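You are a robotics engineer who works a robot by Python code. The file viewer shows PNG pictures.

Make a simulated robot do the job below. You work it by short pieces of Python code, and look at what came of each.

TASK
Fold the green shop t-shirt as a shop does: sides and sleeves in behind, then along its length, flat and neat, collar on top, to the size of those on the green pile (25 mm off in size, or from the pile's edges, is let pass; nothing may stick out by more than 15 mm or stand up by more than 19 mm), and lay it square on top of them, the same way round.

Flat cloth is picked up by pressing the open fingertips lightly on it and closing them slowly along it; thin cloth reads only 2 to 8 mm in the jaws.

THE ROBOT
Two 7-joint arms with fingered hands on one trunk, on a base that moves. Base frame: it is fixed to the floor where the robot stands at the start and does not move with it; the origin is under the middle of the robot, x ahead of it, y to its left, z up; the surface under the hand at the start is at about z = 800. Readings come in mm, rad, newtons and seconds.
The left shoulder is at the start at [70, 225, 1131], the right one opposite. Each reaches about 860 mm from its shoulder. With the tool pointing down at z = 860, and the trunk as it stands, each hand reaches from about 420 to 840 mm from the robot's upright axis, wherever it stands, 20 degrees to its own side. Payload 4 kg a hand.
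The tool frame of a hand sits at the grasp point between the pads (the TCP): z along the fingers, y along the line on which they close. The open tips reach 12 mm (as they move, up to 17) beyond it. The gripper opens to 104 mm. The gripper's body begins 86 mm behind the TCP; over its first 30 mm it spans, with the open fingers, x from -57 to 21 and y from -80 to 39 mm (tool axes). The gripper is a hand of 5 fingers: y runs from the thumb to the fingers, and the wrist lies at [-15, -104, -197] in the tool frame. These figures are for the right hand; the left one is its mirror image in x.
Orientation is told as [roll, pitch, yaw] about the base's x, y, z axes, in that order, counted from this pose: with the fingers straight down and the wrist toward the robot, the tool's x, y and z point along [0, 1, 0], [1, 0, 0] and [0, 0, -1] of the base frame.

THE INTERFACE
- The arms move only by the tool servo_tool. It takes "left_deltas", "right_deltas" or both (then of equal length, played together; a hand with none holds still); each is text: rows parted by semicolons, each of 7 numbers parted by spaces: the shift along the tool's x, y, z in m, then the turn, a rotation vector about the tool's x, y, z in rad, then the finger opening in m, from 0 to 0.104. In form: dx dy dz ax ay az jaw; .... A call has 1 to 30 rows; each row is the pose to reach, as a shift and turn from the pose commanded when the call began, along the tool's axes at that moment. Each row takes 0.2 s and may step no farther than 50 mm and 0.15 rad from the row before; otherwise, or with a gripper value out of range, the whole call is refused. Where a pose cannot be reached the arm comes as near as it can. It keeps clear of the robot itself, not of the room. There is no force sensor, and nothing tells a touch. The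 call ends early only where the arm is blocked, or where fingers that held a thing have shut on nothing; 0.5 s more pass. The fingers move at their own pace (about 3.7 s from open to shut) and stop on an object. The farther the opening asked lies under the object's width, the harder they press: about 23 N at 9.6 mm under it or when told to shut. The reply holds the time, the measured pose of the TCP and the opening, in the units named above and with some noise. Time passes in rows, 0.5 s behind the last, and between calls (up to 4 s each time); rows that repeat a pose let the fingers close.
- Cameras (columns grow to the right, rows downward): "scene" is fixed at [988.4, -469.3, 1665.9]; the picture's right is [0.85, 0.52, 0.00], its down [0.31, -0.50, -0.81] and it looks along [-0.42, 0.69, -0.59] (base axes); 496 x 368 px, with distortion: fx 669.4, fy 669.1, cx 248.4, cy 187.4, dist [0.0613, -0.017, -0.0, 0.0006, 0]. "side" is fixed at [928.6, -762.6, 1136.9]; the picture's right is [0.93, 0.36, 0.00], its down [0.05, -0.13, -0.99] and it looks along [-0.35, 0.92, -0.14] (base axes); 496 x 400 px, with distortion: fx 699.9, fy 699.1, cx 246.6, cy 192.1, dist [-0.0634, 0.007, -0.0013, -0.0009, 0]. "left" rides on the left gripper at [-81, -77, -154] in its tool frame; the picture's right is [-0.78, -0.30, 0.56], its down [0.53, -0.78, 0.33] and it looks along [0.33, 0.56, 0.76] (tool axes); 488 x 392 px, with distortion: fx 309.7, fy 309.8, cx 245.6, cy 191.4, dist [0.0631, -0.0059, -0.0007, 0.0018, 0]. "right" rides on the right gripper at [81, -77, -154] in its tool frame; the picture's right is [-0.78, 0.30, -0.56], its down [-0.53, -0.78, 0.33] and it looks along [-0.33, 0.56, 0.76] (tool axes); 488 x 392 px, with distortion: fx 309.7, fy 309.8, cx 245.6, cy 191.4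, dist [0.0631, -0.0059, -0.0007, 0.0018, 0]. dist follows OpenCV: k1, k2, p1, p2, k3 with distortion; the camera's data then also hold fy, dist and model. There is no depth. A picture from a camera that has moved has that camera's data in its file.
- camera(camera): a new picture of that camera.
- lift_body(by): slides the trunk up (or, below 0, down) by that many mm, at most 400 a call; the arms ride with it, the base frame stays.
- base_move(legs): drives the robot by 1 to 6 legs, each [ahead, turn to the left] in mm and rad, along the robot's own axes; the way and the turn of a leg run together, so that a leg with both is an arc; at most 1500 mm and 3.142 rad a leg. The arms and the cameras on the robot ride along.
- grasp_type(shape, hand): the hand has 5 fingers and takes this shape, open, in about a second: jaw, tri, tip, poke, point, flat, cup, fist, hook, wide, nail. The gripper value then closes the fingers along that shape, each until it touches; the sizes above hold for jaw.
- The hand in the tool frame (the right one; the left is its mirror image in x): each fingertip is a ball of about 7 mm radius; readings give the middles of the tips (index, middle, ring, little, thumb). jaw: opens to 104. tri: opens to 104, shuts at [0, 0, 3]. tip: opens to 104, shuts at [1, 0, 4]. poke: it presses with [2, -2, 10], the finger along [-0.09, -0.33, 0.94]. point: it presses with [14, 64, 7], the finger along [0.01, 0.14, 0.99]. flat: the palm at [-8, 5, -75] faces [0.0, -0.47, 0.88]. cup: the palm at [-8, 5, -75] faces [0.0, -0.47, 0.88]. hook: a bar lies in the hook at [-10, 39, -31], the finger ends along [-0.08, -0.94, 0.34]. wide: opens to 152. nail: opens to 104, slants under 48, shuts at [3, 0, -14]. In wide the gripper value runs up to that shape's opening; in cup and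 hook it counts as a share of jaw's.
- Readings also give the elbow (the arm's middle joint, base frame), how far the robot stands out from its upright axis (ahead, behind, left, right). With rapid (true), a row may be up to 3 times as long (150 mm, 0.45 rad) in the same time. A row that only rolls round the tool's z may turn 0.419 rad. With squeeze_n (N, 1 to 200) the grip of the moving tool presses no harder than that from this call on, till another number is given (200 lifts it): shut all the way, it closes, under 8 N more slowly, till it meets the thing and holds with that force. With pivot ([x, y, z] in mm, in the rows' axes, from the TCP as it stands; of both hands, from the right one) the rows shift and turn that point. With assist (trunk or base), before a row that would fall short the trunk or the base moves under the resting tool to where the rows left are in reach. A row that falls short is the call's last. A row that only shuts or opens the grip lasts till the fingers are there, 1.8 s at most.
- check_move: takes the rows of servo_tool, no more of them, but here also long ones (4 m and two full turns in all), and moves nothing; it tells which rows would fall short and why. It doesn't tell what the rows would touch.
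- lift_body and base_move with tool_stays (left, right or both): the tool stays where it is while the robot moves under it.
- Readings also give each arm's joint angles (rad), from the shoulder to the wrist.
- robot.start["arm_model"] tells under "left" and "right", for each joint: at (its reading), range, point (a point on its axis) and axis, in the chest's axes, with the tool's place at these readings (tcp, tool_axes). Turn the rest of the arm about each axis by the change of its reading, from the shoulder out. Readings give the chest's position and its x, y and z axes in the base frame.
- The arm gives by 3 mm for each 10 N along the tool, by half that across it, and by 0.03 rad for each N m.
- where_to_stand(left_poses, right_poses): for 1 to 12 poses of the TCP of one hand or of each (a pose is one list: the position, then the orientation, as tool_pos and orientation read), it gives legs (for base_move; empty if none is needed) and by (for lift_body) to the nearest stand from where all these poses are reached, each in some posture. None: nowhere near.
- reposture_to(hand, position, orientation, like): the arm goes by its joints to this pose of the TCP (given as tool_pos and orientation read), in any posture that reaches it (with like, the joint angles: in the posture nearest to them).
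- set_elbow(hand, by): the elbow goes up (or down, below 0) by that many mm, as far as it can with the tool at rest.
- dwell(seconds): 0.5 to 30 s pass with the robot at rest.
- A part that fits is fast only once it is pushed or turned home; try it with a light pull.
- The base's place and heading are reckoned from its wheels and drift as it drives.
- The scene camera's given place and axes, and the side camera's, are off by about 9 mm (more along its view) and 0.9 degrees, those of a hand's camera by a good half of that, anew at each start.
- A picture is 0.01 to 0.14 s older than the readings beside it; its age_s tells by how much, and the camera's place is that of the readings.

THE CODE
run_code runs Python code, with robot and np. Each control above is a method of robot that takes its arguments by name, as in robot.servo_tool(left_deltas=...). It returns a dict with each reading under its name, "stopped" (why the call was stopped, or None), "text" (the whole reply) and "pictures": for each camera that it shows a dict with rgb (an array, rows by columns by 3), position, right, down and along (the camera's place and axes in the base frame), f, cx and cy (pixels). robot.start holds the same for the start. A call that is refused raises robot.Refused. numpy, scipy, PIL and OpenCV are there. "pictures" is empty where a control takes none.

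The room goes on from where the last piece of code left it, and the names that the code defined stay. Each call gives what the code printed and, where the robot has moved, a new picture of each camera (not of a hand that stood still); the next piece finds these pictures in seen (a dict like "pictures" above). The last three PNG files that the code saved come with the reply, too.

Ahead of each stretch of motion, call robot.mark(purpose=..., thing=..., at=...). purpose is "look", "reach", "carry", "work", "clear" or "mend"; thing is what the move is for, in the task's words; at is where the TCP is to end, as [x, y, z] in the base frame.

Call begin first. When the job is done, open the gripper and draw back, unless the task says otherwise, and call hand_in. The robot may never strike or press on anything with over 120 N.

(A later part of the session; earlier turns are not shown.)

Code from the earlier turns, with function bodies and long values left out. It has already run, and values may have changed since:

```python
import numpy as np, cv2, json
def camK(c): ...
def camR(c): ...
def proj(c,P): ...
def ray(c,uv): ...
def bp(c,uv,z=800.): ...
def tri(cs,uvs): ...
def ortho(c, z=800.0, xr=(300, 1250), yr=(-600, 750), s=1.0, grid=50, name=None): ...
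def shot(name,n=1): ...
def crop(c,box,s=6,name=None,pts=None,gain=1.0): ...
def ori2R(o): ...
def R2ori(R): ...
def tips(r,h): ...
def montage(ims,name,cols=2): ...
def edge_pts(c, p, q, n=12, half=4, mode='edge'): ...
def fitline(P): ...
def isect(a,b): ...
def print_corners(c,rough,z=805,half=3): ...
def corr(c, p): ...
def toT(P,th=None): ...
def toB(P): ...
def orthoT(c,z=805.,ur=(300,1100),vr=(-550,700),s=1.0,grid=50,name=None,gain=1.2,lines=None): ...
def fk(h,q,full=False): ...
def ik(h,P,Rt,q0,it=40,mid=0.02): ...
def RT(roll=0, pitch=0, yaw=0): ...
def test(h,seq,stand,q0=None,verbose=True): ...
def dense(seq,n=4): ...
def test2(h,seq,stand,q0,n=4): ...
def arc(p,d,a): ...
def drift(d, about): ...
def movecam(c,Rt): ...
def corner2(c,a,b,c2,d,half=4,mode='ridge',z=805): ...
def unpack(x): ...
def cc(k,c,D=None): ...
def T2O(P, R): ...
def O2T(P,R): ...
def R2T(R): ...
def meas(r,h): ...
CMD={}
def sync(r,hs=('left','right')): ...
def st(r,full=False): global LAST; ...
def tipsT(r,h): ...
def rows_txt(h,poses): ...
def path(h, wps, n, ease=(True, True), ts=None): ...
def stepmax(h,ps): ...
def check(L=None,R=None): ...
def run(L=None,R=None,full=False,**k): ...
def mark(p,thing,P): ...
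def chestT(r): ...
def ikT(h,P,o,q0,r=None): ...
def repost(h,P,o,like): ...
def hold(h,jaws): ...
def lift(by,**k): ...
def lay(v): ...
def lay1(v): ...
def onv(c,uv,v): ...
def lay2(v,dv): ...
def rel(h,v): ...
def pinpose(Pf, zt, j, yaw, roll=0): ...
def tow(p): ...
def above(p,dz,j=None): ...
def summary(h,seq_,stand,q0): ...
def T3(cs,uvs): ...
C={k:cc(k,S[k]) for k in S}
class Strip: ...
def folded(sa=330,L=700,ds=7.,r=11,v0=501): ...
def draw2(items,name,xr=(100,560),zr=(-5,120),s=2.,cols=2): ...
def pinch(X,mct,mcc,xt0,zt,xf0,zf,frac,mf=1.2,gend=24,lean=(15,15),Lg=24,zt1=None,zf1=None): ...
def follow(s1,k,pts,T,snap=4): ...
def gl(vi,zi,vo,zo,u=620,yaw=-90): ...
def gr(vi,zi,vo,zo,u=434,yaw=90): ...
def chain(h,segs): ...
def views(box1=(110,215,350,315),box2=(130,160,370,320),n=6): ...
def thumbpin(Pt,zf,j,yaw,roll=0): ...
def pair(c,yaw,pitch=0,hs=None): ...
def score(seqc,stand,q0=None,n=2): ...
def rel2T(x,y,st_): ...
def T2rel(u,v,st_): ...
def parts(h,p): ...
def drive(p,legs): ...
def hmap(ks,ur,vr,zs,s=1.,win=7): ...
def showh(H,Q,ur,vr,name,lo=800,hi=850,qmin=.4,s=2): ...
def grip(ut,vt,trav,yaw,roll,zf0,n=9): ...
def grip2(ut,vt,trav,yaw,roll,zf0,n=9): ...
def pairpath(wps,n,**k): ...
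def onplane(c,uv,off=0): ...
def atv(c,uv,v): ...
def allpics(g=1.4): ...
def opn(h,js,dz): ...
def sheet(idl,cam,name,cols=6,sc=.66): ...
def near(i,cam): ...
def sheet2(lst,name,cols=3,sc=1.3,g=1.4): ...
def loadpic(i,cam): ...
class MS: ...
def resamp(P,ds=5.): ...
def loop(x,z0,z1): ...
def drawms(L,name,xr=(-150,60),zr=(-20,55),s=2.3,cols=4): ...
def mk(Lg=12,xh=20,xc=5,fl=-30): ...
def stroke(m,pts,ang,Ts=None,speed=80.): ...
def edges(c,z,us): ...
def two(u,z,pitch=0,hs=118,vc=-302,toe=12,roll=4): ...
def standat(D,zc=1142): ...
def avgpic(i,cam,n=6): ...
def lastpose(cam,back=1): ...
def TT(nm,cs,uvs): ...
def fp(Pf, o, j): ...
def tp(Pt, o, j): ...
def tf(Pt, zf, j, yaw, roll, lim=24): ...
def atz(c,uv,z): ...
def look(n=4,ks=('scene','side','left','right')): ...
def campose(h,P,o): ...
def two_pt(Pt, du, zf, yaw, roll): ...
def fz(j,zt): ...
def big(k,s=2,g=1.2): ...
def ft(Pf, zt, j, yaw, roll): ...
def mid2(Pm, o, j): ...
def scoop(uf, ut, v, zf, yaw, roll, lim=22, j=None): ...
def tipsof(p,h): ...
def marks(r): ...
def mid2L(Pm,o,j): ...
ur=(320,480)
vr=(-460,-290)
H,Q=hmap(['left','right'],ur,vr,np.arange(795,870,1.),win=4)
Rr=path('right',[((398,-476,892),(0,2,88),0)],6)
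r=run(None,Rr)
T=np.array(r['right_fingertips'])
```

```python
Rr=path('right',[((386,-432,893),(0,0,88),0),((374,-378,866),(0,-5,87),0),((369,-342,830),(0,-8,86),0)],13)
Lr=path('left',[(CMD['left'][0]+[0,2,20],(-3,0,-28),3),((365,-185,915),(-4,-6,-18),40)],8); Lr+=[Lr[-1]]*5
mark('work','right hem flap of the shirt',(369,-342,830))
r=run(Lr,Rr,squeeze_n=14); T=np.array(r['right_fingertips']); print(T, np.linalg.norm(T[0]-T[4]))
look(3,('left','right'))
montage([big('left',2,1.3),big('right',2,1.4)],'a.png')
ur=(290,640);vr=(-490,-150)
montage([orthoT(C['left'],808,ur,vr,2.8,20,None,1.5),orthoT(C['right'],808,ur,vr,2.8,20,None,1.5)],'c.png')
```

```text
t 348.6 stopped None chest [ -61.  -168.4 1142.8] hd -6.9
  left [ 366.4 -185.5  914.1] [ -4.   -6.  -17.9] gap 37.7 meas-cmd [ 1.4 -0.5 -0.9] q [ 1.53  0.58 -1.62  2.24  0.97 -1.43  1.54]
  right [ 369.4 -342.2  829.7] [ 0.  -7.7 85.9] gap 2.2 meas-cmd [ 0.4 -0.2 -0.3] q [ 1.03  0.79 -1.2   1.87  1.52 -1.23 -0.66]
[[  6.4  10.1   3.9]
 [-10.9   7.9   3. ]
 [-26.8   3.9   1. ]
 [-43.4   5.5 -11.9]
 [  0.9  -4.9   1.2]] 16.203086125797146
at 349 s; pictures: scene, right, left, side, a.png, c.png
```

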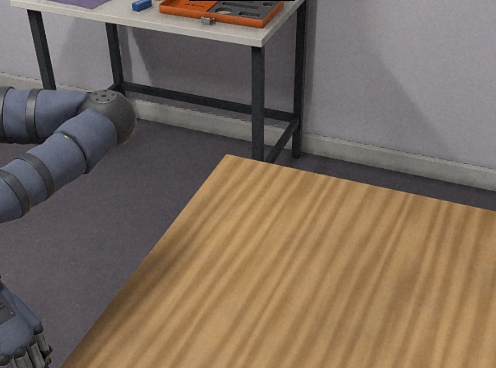

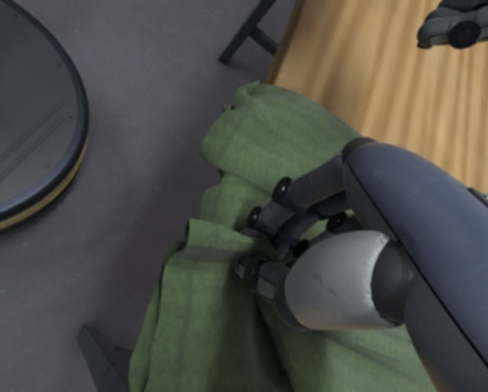

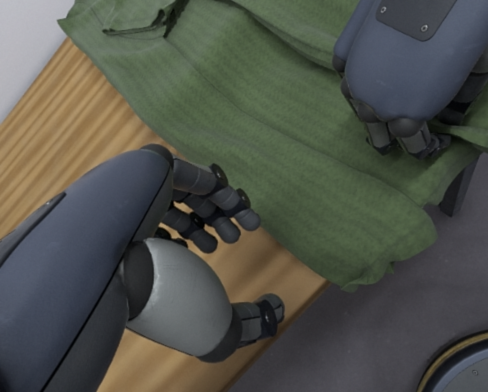

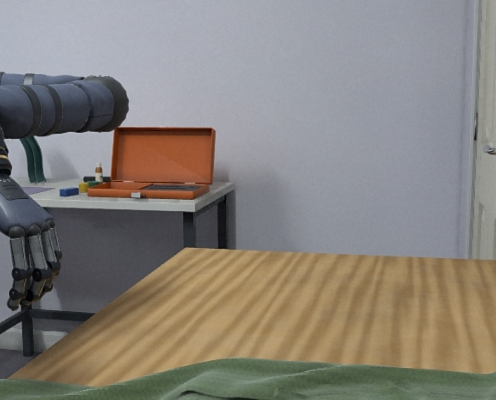

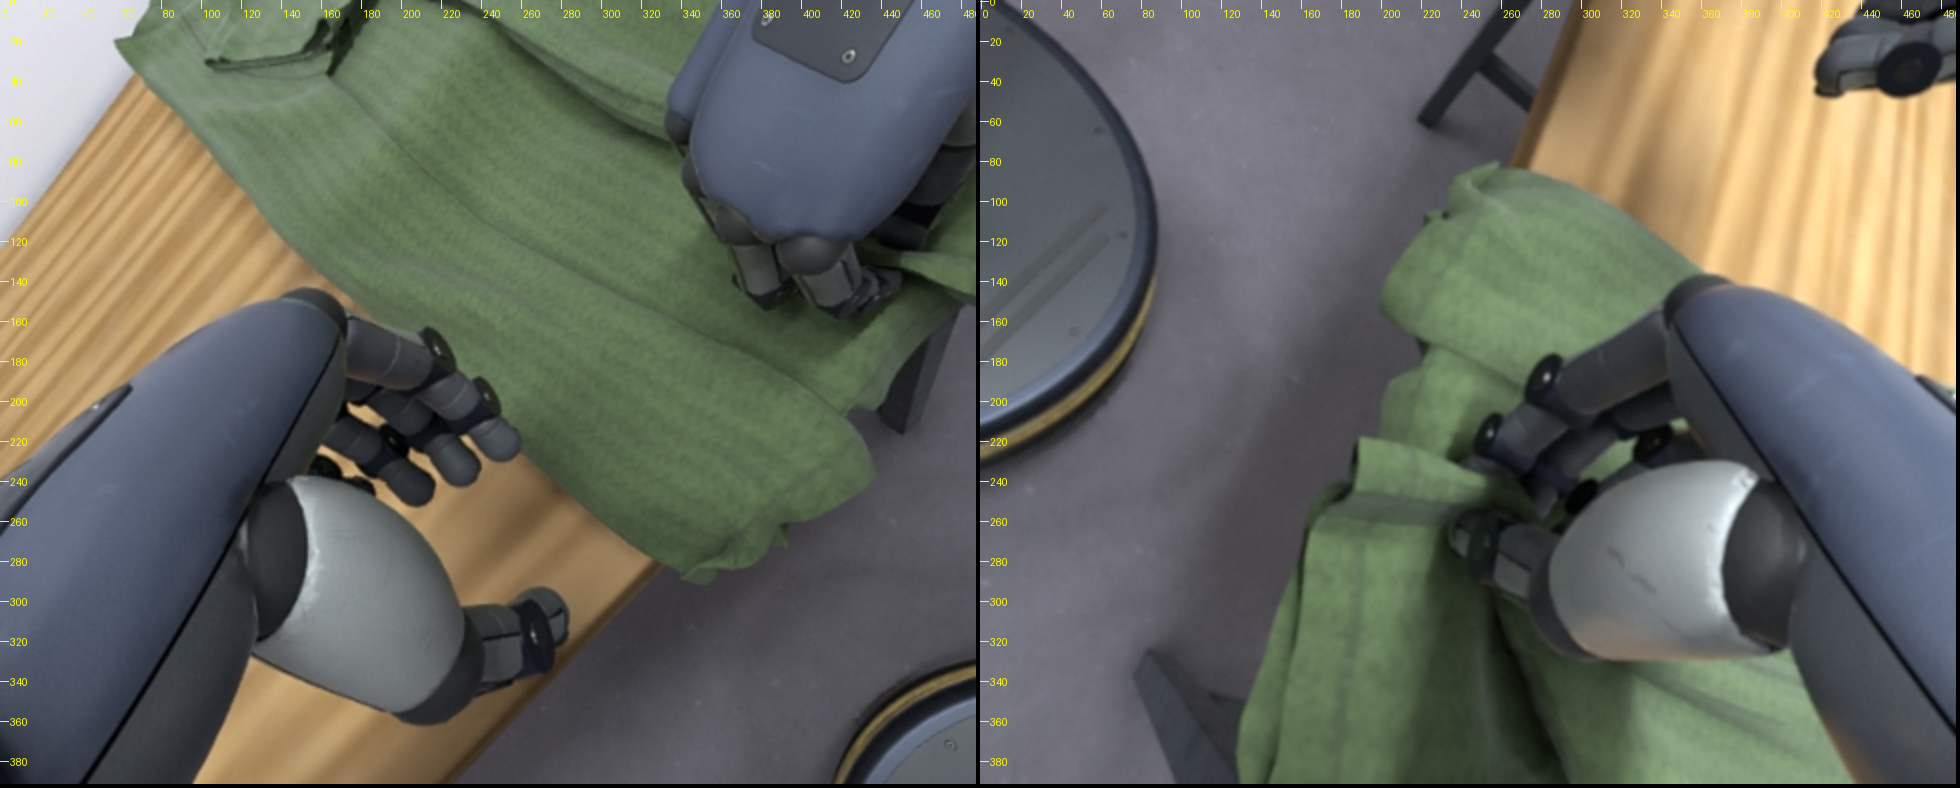

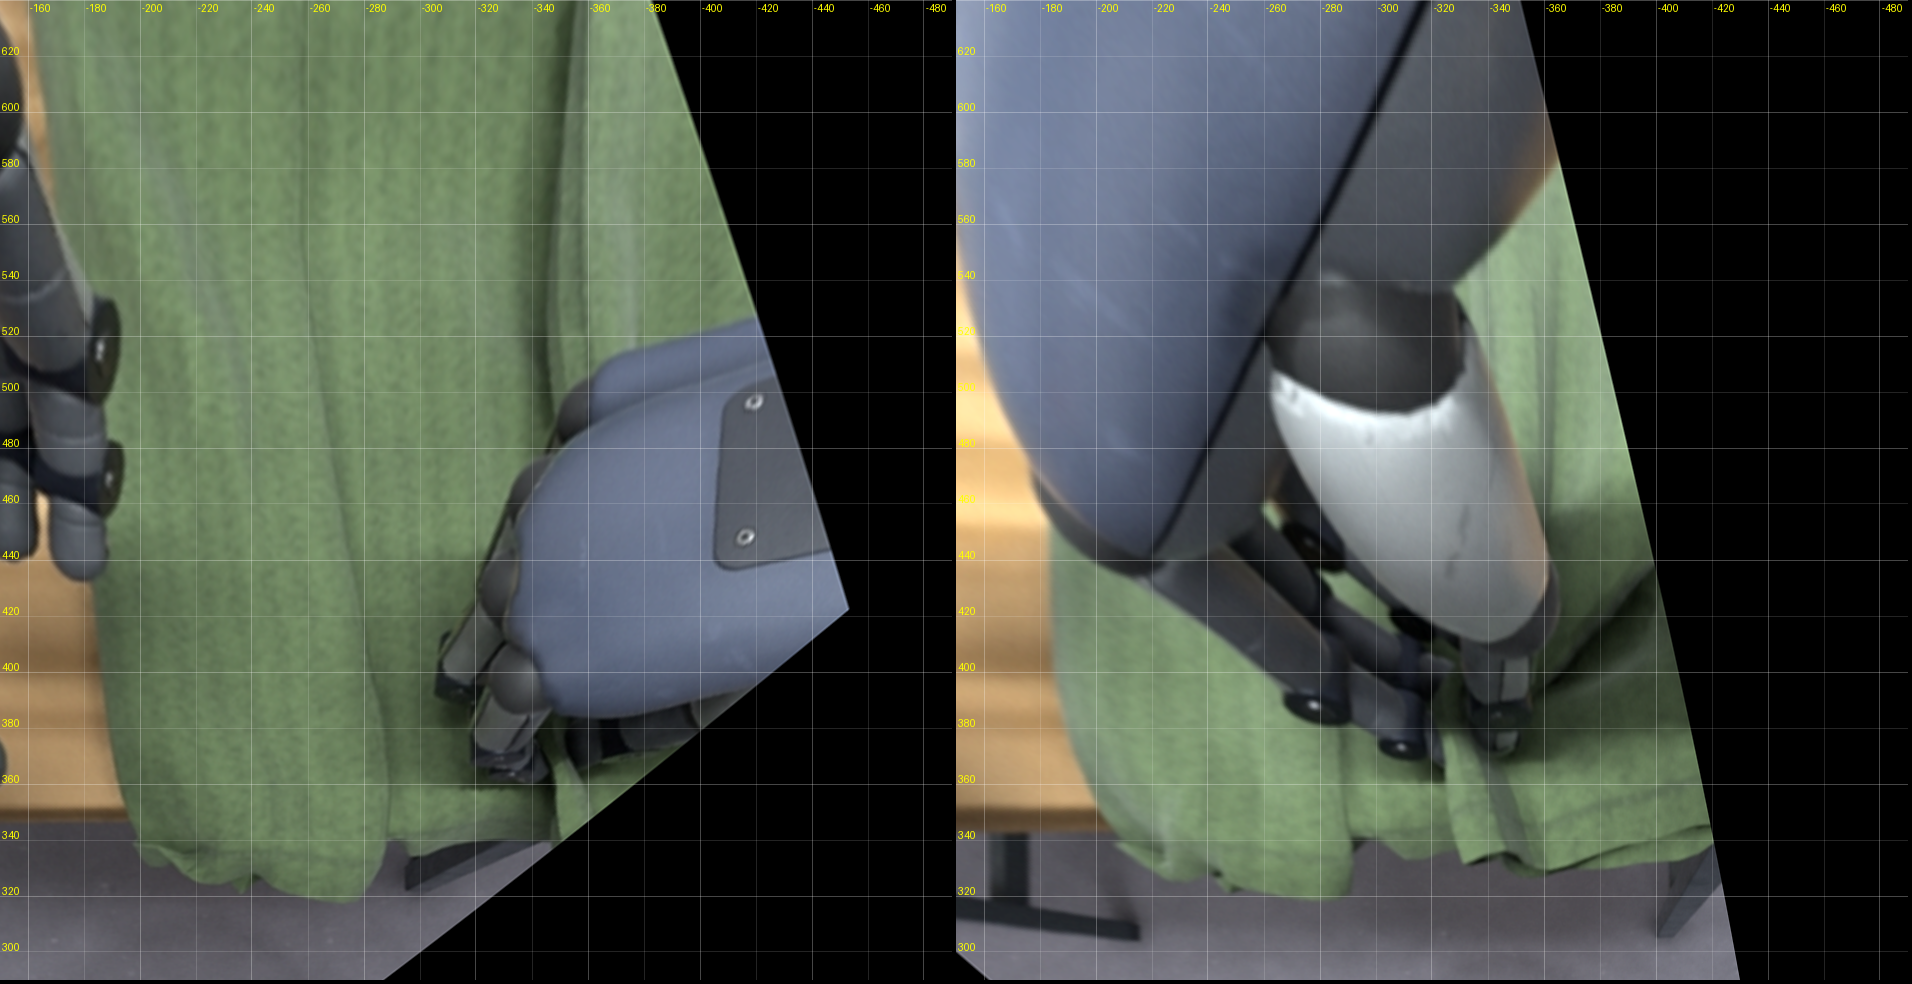

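```python
Pt=np.array([364.,-344.,817.])
seq=path('right',[above(tp(Pt,(0,-4,86),0),0)],3)
seq+=[tp(Pt+[0,0,dz],(0,p,86),j) for j,dz,p in ((6,0,-2),(12,0,1),(18,1,4),(24,3,6),(30,7,6))]
keep=CMD['right']; CMD['right']=list(seq[-1])
seq+=path('right',[((364,-326,862),(0,4,82),38),((362,-375,915),(2,-4,48),46),((365,-420,940),(4,-8,14),50)],14)
CMD['right']=keep
mark('clear','right hem flap of the shirt',(365,-420,940))
print(stepmax('right',seq))
r=run(None,seq)
look(3)
montage([big('left',2,1.3),big('right',2,1.3)],'a.png')
ur=(290,700);vr=(-490,-140)
montage([orthoT(C['left'],808,ur,vr,2.6,20,None,1.5),orthoT(C['right'],808,ur,vr,2.6,20,None,1.5)],'c.png')
H,Q=hmap(['left','right'],ur,vr,np.arange(780,870,1.),win=5)
showh(H,Q,ur,vr,'b.png',798,850,s=3)
```

```text
(np.float64(15.327924397098515), np.float64(0.13521545695302495))
t 353.6 stopped None chest [ -61.1 -168.4 1142.6] hd -6.9
  left [ 366.3 -185.5  914.1] [ -4.   -6.  -17.9] gap 37.7 meas-cmd [ 1.3 -0.5 -0.9] q [ 1.54  0.58 -1.62  2.24  0.97 -1.43  1.54]
  right [ 366.  -420.7  940. ] [ 4.  -8.3 13.9] gap 48.5 meas-cmd [ 1.  -0.7  0. ] q [ 1.16  1.08 -1.08  2.2   1.22 -1.36  0.73]
at 354 s; pictures: scene, right, side, a.png, c.png, b.png
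```

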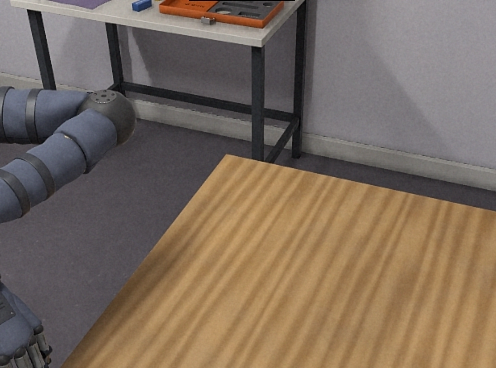

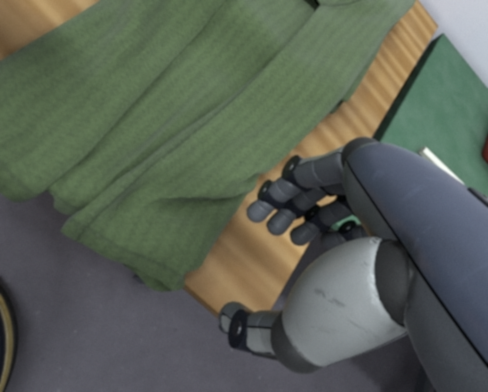

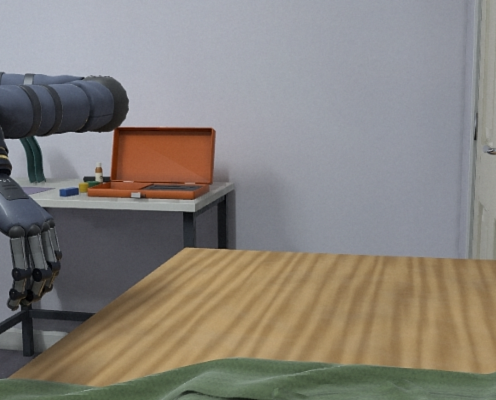

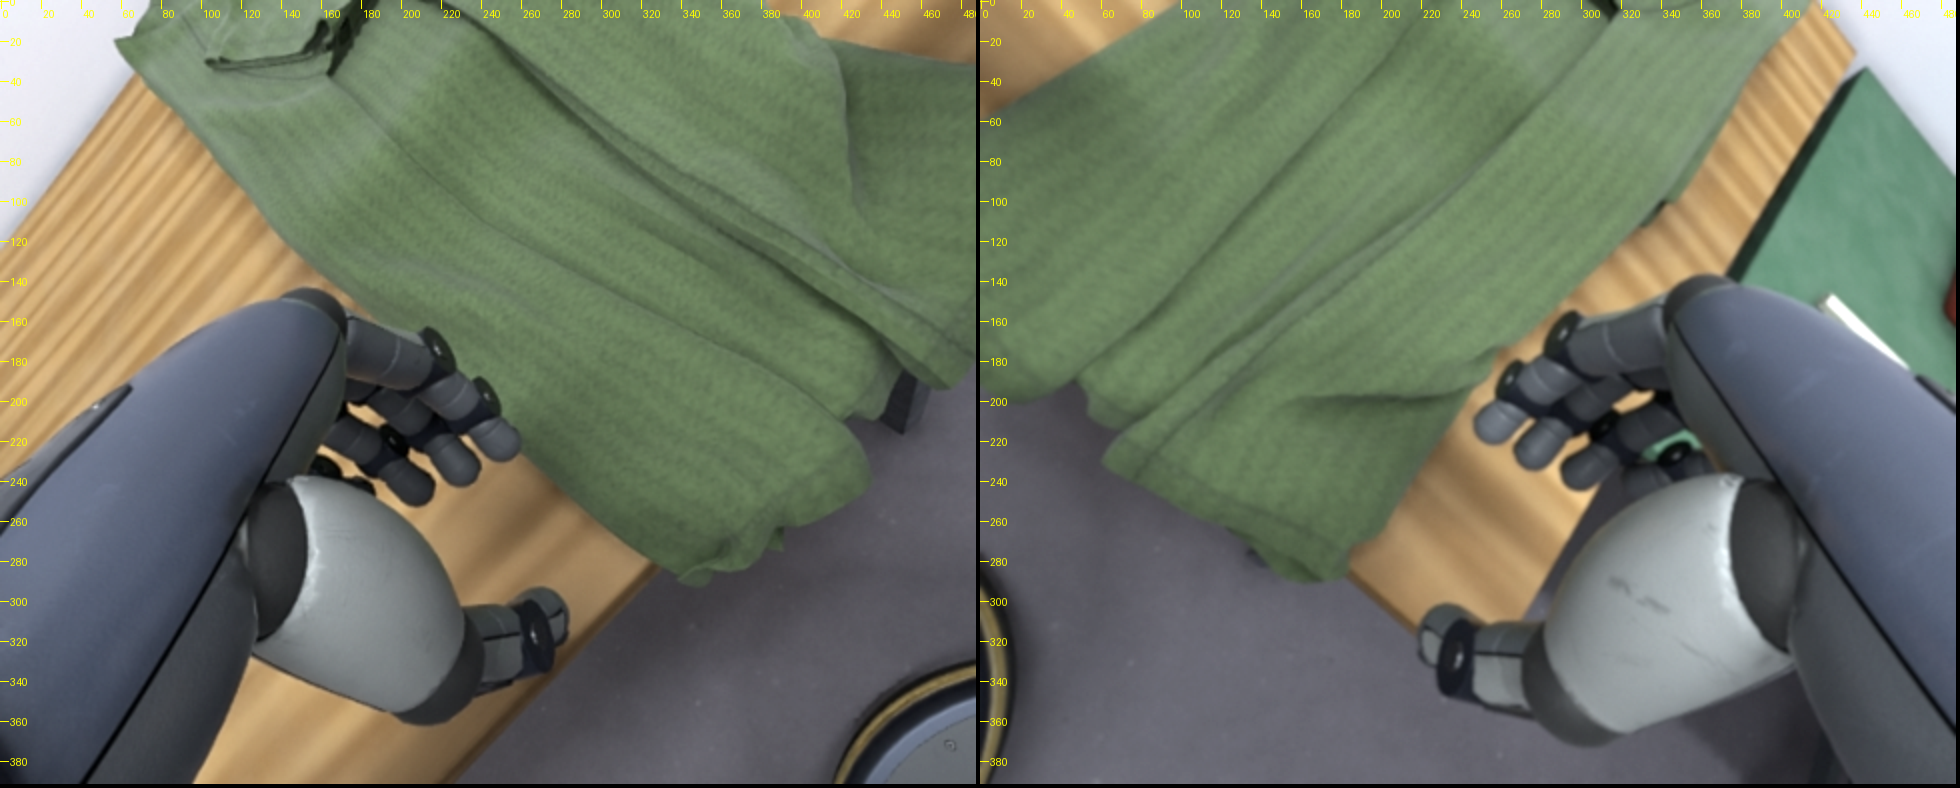

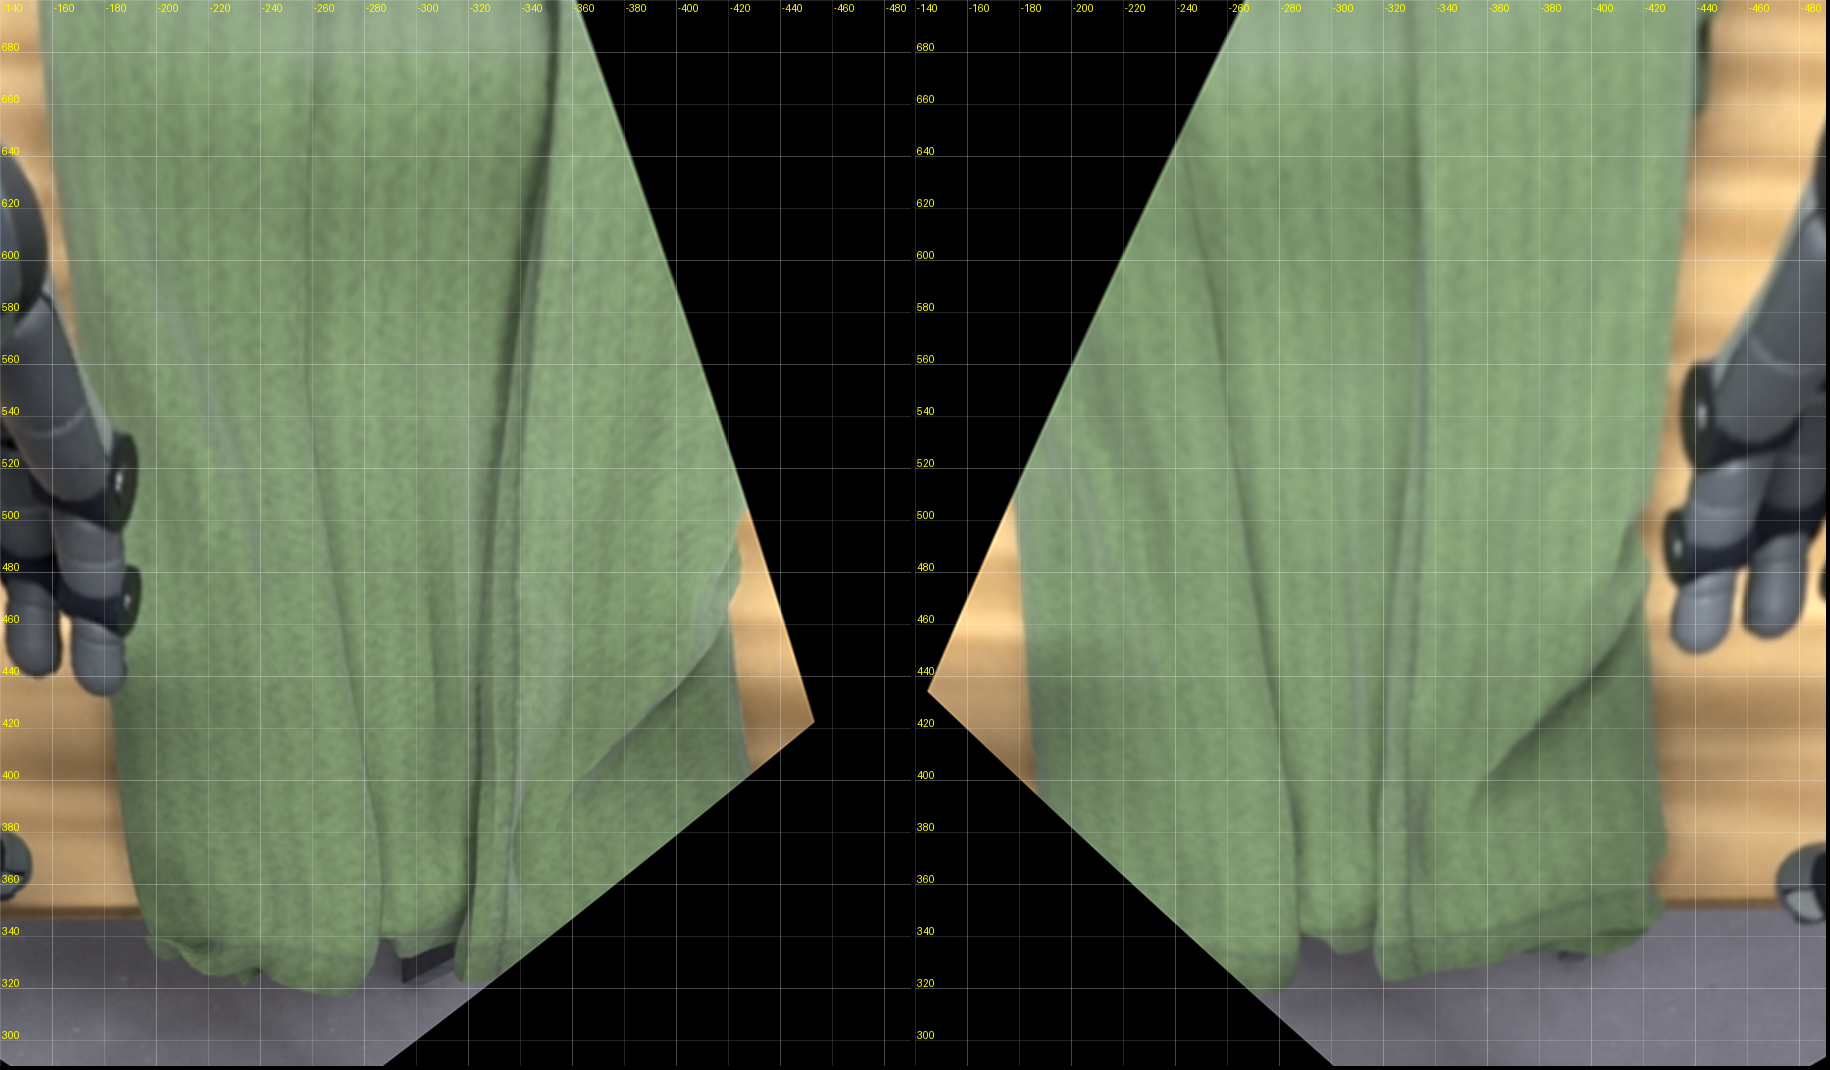

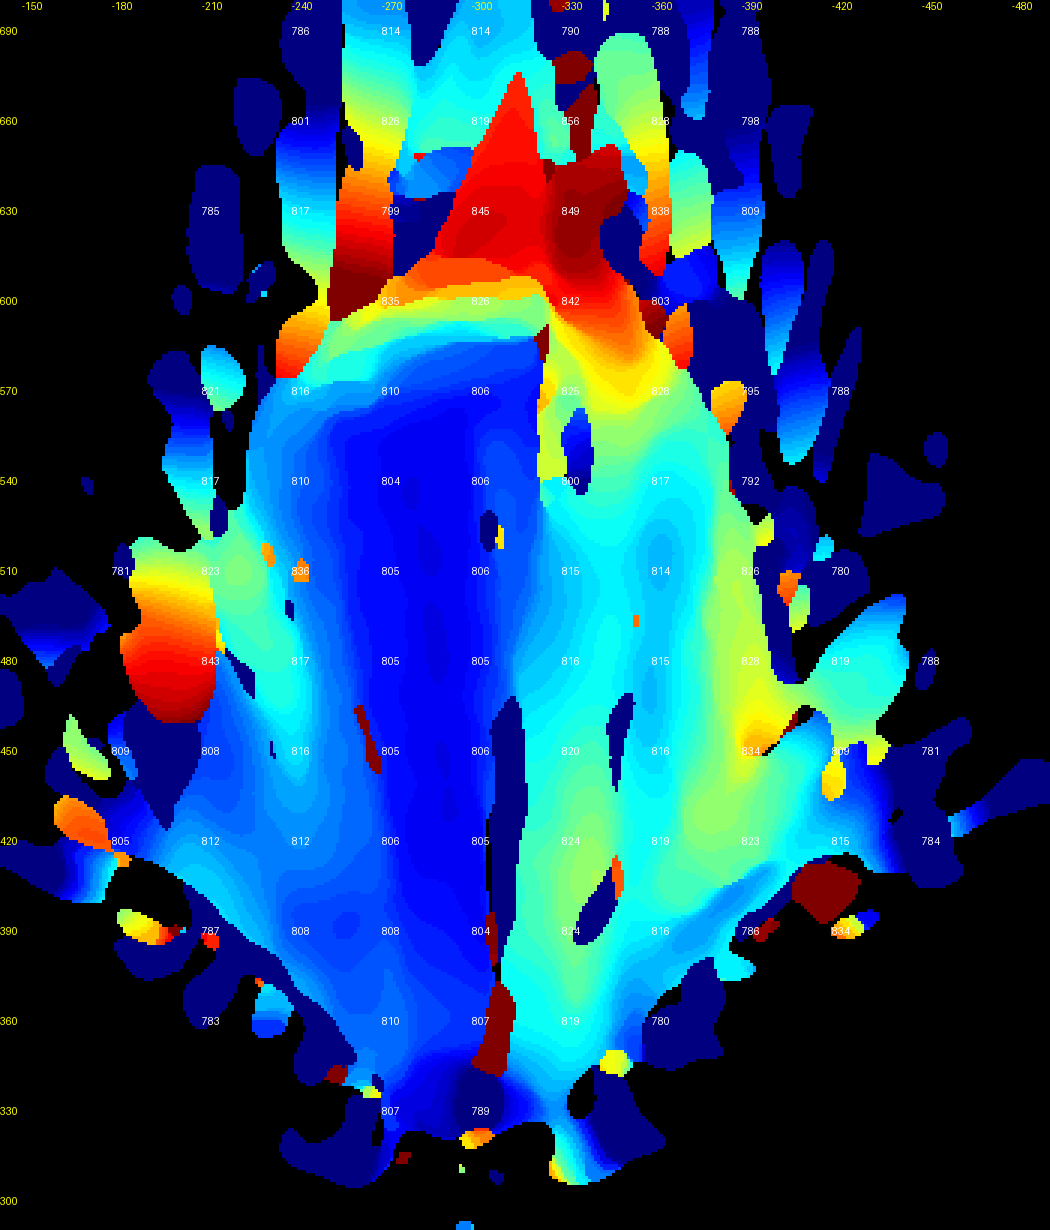

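```python
def sc2(h,ut,zt,vt,d,pitch,toe=20,roll=6):
    s=1 if h=='right' else -1
    return tp((ut,vt,zt),(s*roll,pitch,s*toe),max(d-15,0))
def showp(h,p): 
    T=tipsof(p,h); print(h,p[0].round(1),round(p[2],1),'idx',T[0],'mid',T[1],'th',T[4])
vL,vR=-236,-377
for h,v in(('left',vL+8),('right',vR-8)):
    for a in((312,812,80,28),(312,775,80,28),(333,776,76,30),(336,790,48,28),(340,799,30,27),(345,805,15,24)):
        showp(h,sc2(h,a[0],a[1],v,a[2],a[3]))
pl=sc2('left',312,812,vL+10,80,28); pr=sc2('right',312,812,vR-10,80,28)
Lr=path('left',[above(pl,0)],12); Rr=path('right',[above(pr,0)],12)
check(Lr+[sc2('left',312,775,vL+10,80,28),sc2('left',333,776,vL+4,76,30),sc2('left',345,805,vL,15,24)],Rr+[sc2('right',312,775,vR-10,80,28),sc2('right',333,776,vR-4,76,30),sc2('right',345,805,vR,15,24)])
print([ (j['range']) for j in robot.start['arm_model']['left']['joints']] if 'joints' in robot.start['arm_model']['left'] else robot.start['arm_model']['left'])
```

```text
left [ 344.1 -239.4  833.2] 65.0 idx [ 376.5 -257.9  849.2] mid [ 383.  -242.3  847.7] th [ 312. -228.  812.]
left [ 344.1 -239.4  796.2] 65.0 idx [ 376.5 -257.9  812.2] mid [ 383.  -242.3  810.7] th [ 312. -228.  775.]
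left [ 362.7 -238.5  797.4] 61.0 idx [ 392.9 -256.3  813.7] mid [ 399.6 -240.7  812.1] th [ 333. -228.  776.]
left [ 354.8 -234.5  803.7] 33.0 idx [ 373.9 -248.3  812.2] mid [ 380.5 -232.7  810.6] th [ 336. -228.  790.]
left [ 351.5 -231.9  808.3] 15.0 idx [ 363.2 -242.9  812.3] mid [ 369.7 -227.3  810.7] th [ 340. -228.  799.]
left [ 350.5 -229.7  810.6] 0.0 idx [ 355.9 -238.4  810.8] mid [ 362.4 -222.8  809.1] th [ 345. -228.  805.]
right [ 344.1 -373.6  833.2] 65.0 idx [ 376.5 -355.1  849.2] mid [ 383.  -370.7  847.7] th [ 312. -385.  812.]
right [ 344.1 -373.6  796.2] 65.0 idx [ 376.5 -355.1  812.2] mid [ 383.  -370.7  810.7] th [ 312. -385.  775.]
right [ 362.7 -374.5  797.4] 61.0 idx [ 392.9 -356.7  813.7] mid [ 399.6 -372.3  812.1] th [ 333. -385.  776.]
right [ 354.8 -378.5  803.7] 33.0 idx [ 373.9 -364.7  812.2] mid [ 380.5 -380.3  810.6] th [ 336. -385.  790.]
right [ 351.5 -381.1  808.3] 15.0 idx [ 363.2 -370.1  812.3] mid [ 369.7 -385.7  810.7] th [ 340. -385.  799.]
right [ 350.5 -383.3  810.6] 0.0 idx [ 355.9 -374.6  810.8] mid [ 362.4 -390.2  809.1] th [ 345. -385.  805.]
left 15 rows, max step 37.0 mm 0.105 rad
right 15 rows, max step 37.0 mm 0.105 rad
every row is in reach
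left fingertips at the last pose, as now bent (base frame): [[415.0, -185.0, 818.0], [419.0, -169.0, 816.0], [421.0, -152.0, 818.0], [422.0, -135.0, 829.0], [366.0, -170.0, 796.0]]
right fingertips at the last pose, as now bent (base frame): [[436.0, -289.0, 820.0], [445.0, -303.0, 818.0], [453.0, -319.0, 820.0], [460.0, -334.0, 831.0], [388.0, -324.0, 794.0]]
{'at': [-0.14382, 1.39609, 0.88925, 2.06979, 1.50692, -1.70955, 0.36338], 'range': [[-1.15192, 2.96706], [-0.40143, 2.56563], [-2.56563, 2.56563], [0.03491, 2.51327], [-2.86234, 2.86234], [-2.00713, 2.00713], [-3.00197, 3.00197]], 'point': [[69.8, 154.8, 0.1], [69.8, 224.8, 0.1], [67.4, 322.3, -16.9], [76.3, 552.5, -43.2], [147.9, 536.1, 26.4], [286.1, 461.7, 167.1], [319.2, 461.6, 123.2]], 'axis': [[0.0, -1.0, -0.0002], [0.9897, 0.0, -0.1432], [0.0249, -0.9848, 0.1718], [0.6797, -0.1093, -0.7253], [-0.6556, 0.3528, -0.6676], [-0.2849, -0.9344, -0.214], [-0.6019, 0.0006, 0.7986]], 'slides': [False, False, False, False, False, False, False], 'tcp': [390.5, 446.6, -30.2], 'tool_axes': [[0.001, 1.0, 0.0001], [1.0, -0.001, 0.0001], [0.0001, 0.0001, -1.0]]}
at 354 s; pictures: scene, side
```

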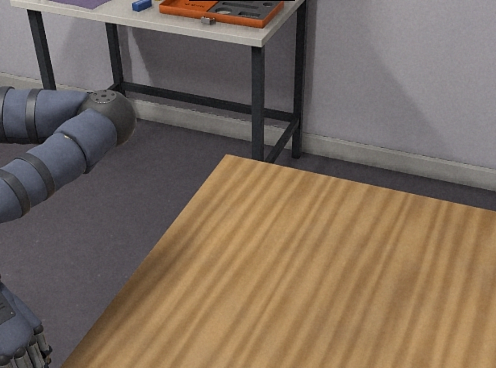

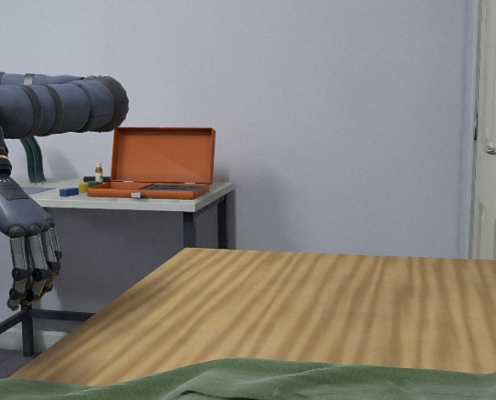

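```python
pl=sc2('left',310,812,vL+10,80,28,roll=5); pr=sc2('right',310,812,vR-10,80,28,roll=5)
Lr=path('left',[above(pl,0)],10); Rr=path('right',[above(pr,0)],10)
mark('reach','hem of the shirt',(350,-307,810))
r=run(Lr,Rr)
look(3,('left','right'))
montage([big('left',2,1.3),big('right',2,1.3)],'a.png')
montage([crop(C['left'],(200,130,400,330),5,gain=1.7),crop(C['right'],(90,130,290,330),5,gain=1.7)],'b.png')
```

```text
t 356.0 stopped None chest [ -61.1 -168.4 1142.6] hd -6.9
  left [ 342.5 -238.1  832.7] [ -5.3  27.9 -20.1] gap 65.5 meas-cmd [ 0.4 -0.6 -0.5] q [ 1.23  0.38 -2.04  2.28 -0.18 -1.64  1.92]
  right [ 342.  -375.7  832.3] [ 5.3 27.6 20. ] gap 64.8 meas-cmd [-0.  -0.1 -0.9] q [ 0.39  1.23 -1.07  2.36 -0.18 -0.57  1.32]
at 356 s; pictures: scene, right, left, side, a.png
```

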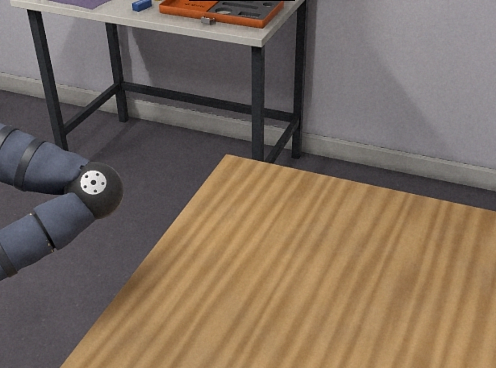

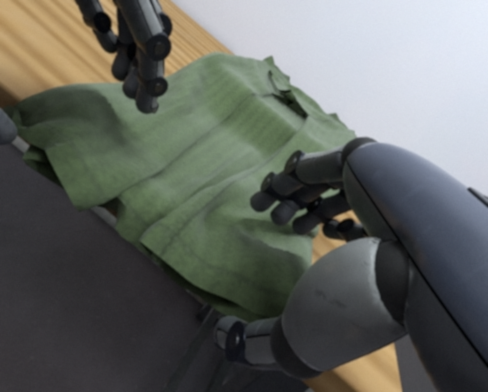

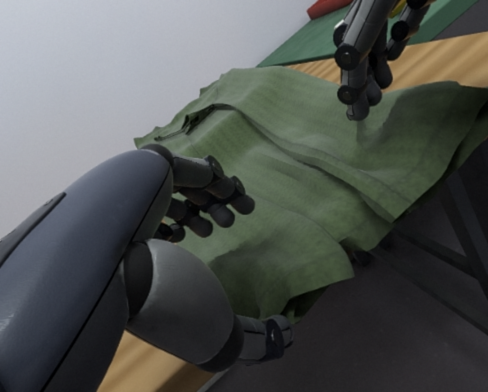

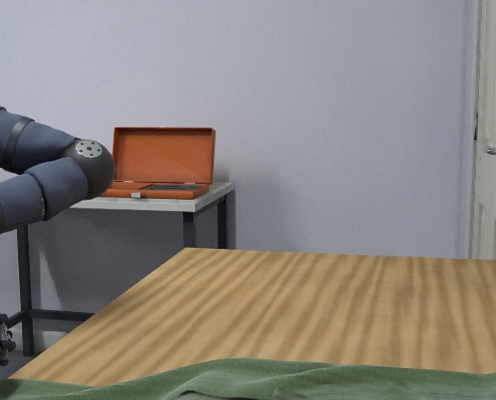

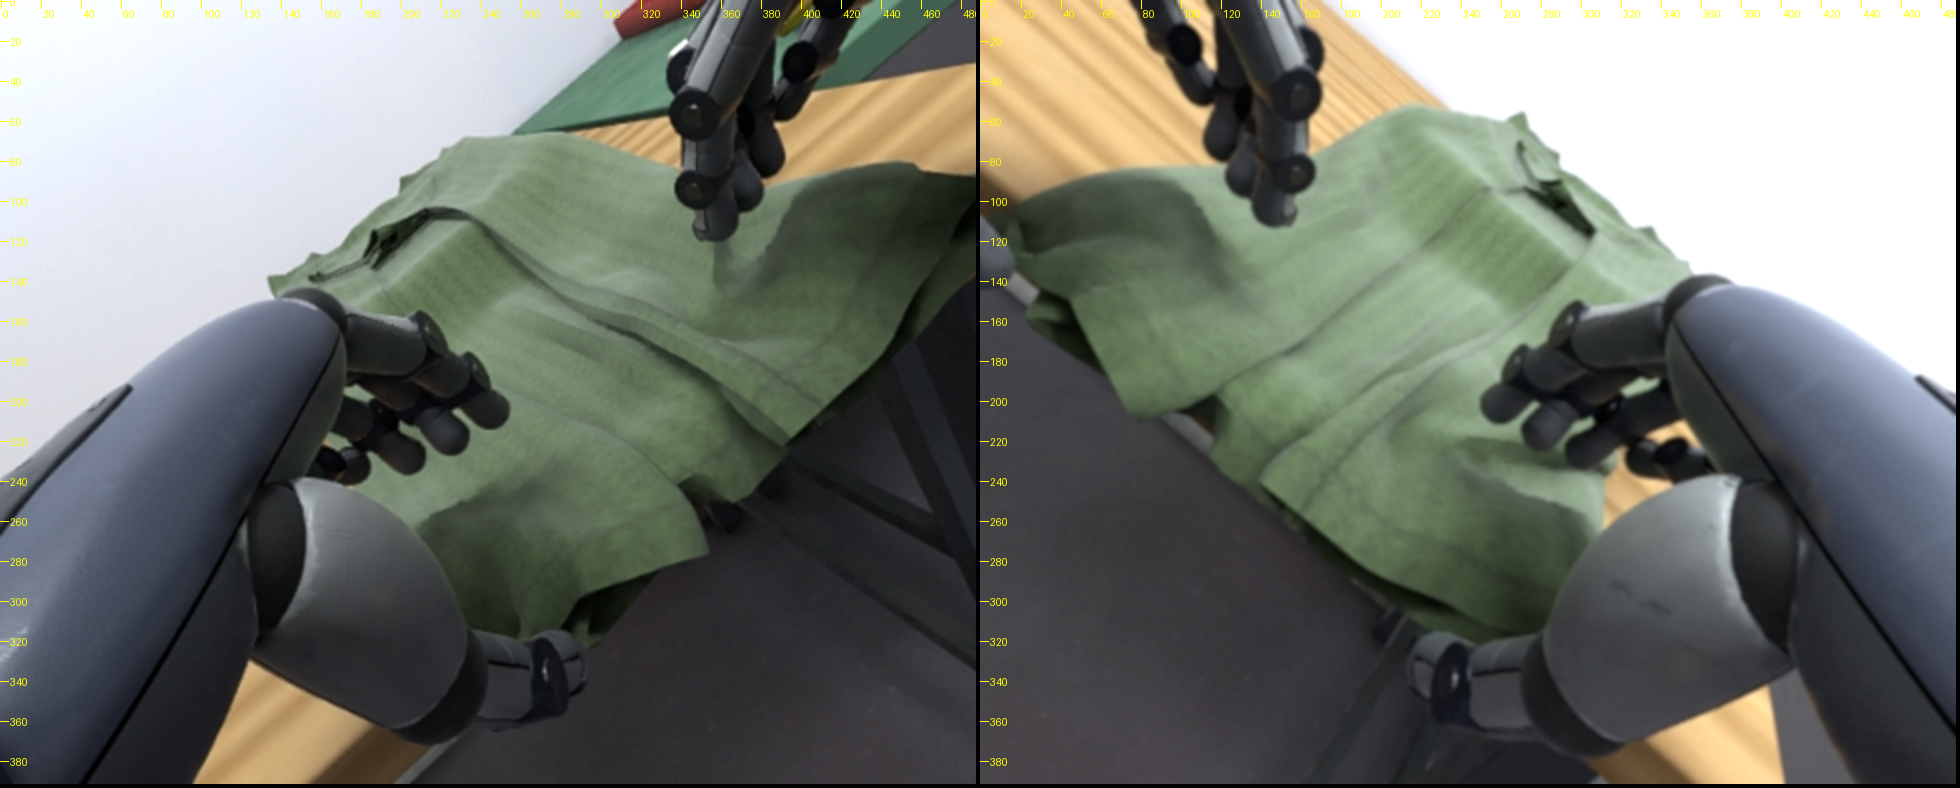

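```python
cs=[C['left'],C['right']]
TT('L flap corner',cs,[(354,276),(78,210)])
TT('R flap corner',cs,[(393,221),(139,241)])
TT('body notch',cs,[(366,251),(115,230)])
TT('L flap kink',cs,[(288,298),(44,149)])
TT('L body tip',cs,[(296,324),(22,159)])
montage([crop(C['left'],(230,220,390,350),6,gain=2.4),crop(C['right'],(0,100,160,260),6,gain=2.2)],'a.png')
montage([crop(C['left'],(370,70,488,250),5,gain=2.4),crop(C['right'],(120,210,300,350),5,gain=2.6)],'b.png')
```

```text
L flap corner [ 322.  -278.9  791.5] [[-0.7, -0.8], [-0.8, 0.7]]
R flap corner [ 325.8 -318.1  800.3] [[-0.6, -0.6], [-0.6, 0.6]]
body notch [ 337.5 -298.   782.9] [[-0.0, -0.0], [-0.0, 0.0]]
L flap kink [ 328.8 -240.4  804.7] [[0.1, 0.1], [0.1, -0.1]]
L body tip [ 323.  -234.3  792.4] [[-0.8, -1.1], [-1.2, 0.8]]
at 356 s; pictures: a.png, b.png
```

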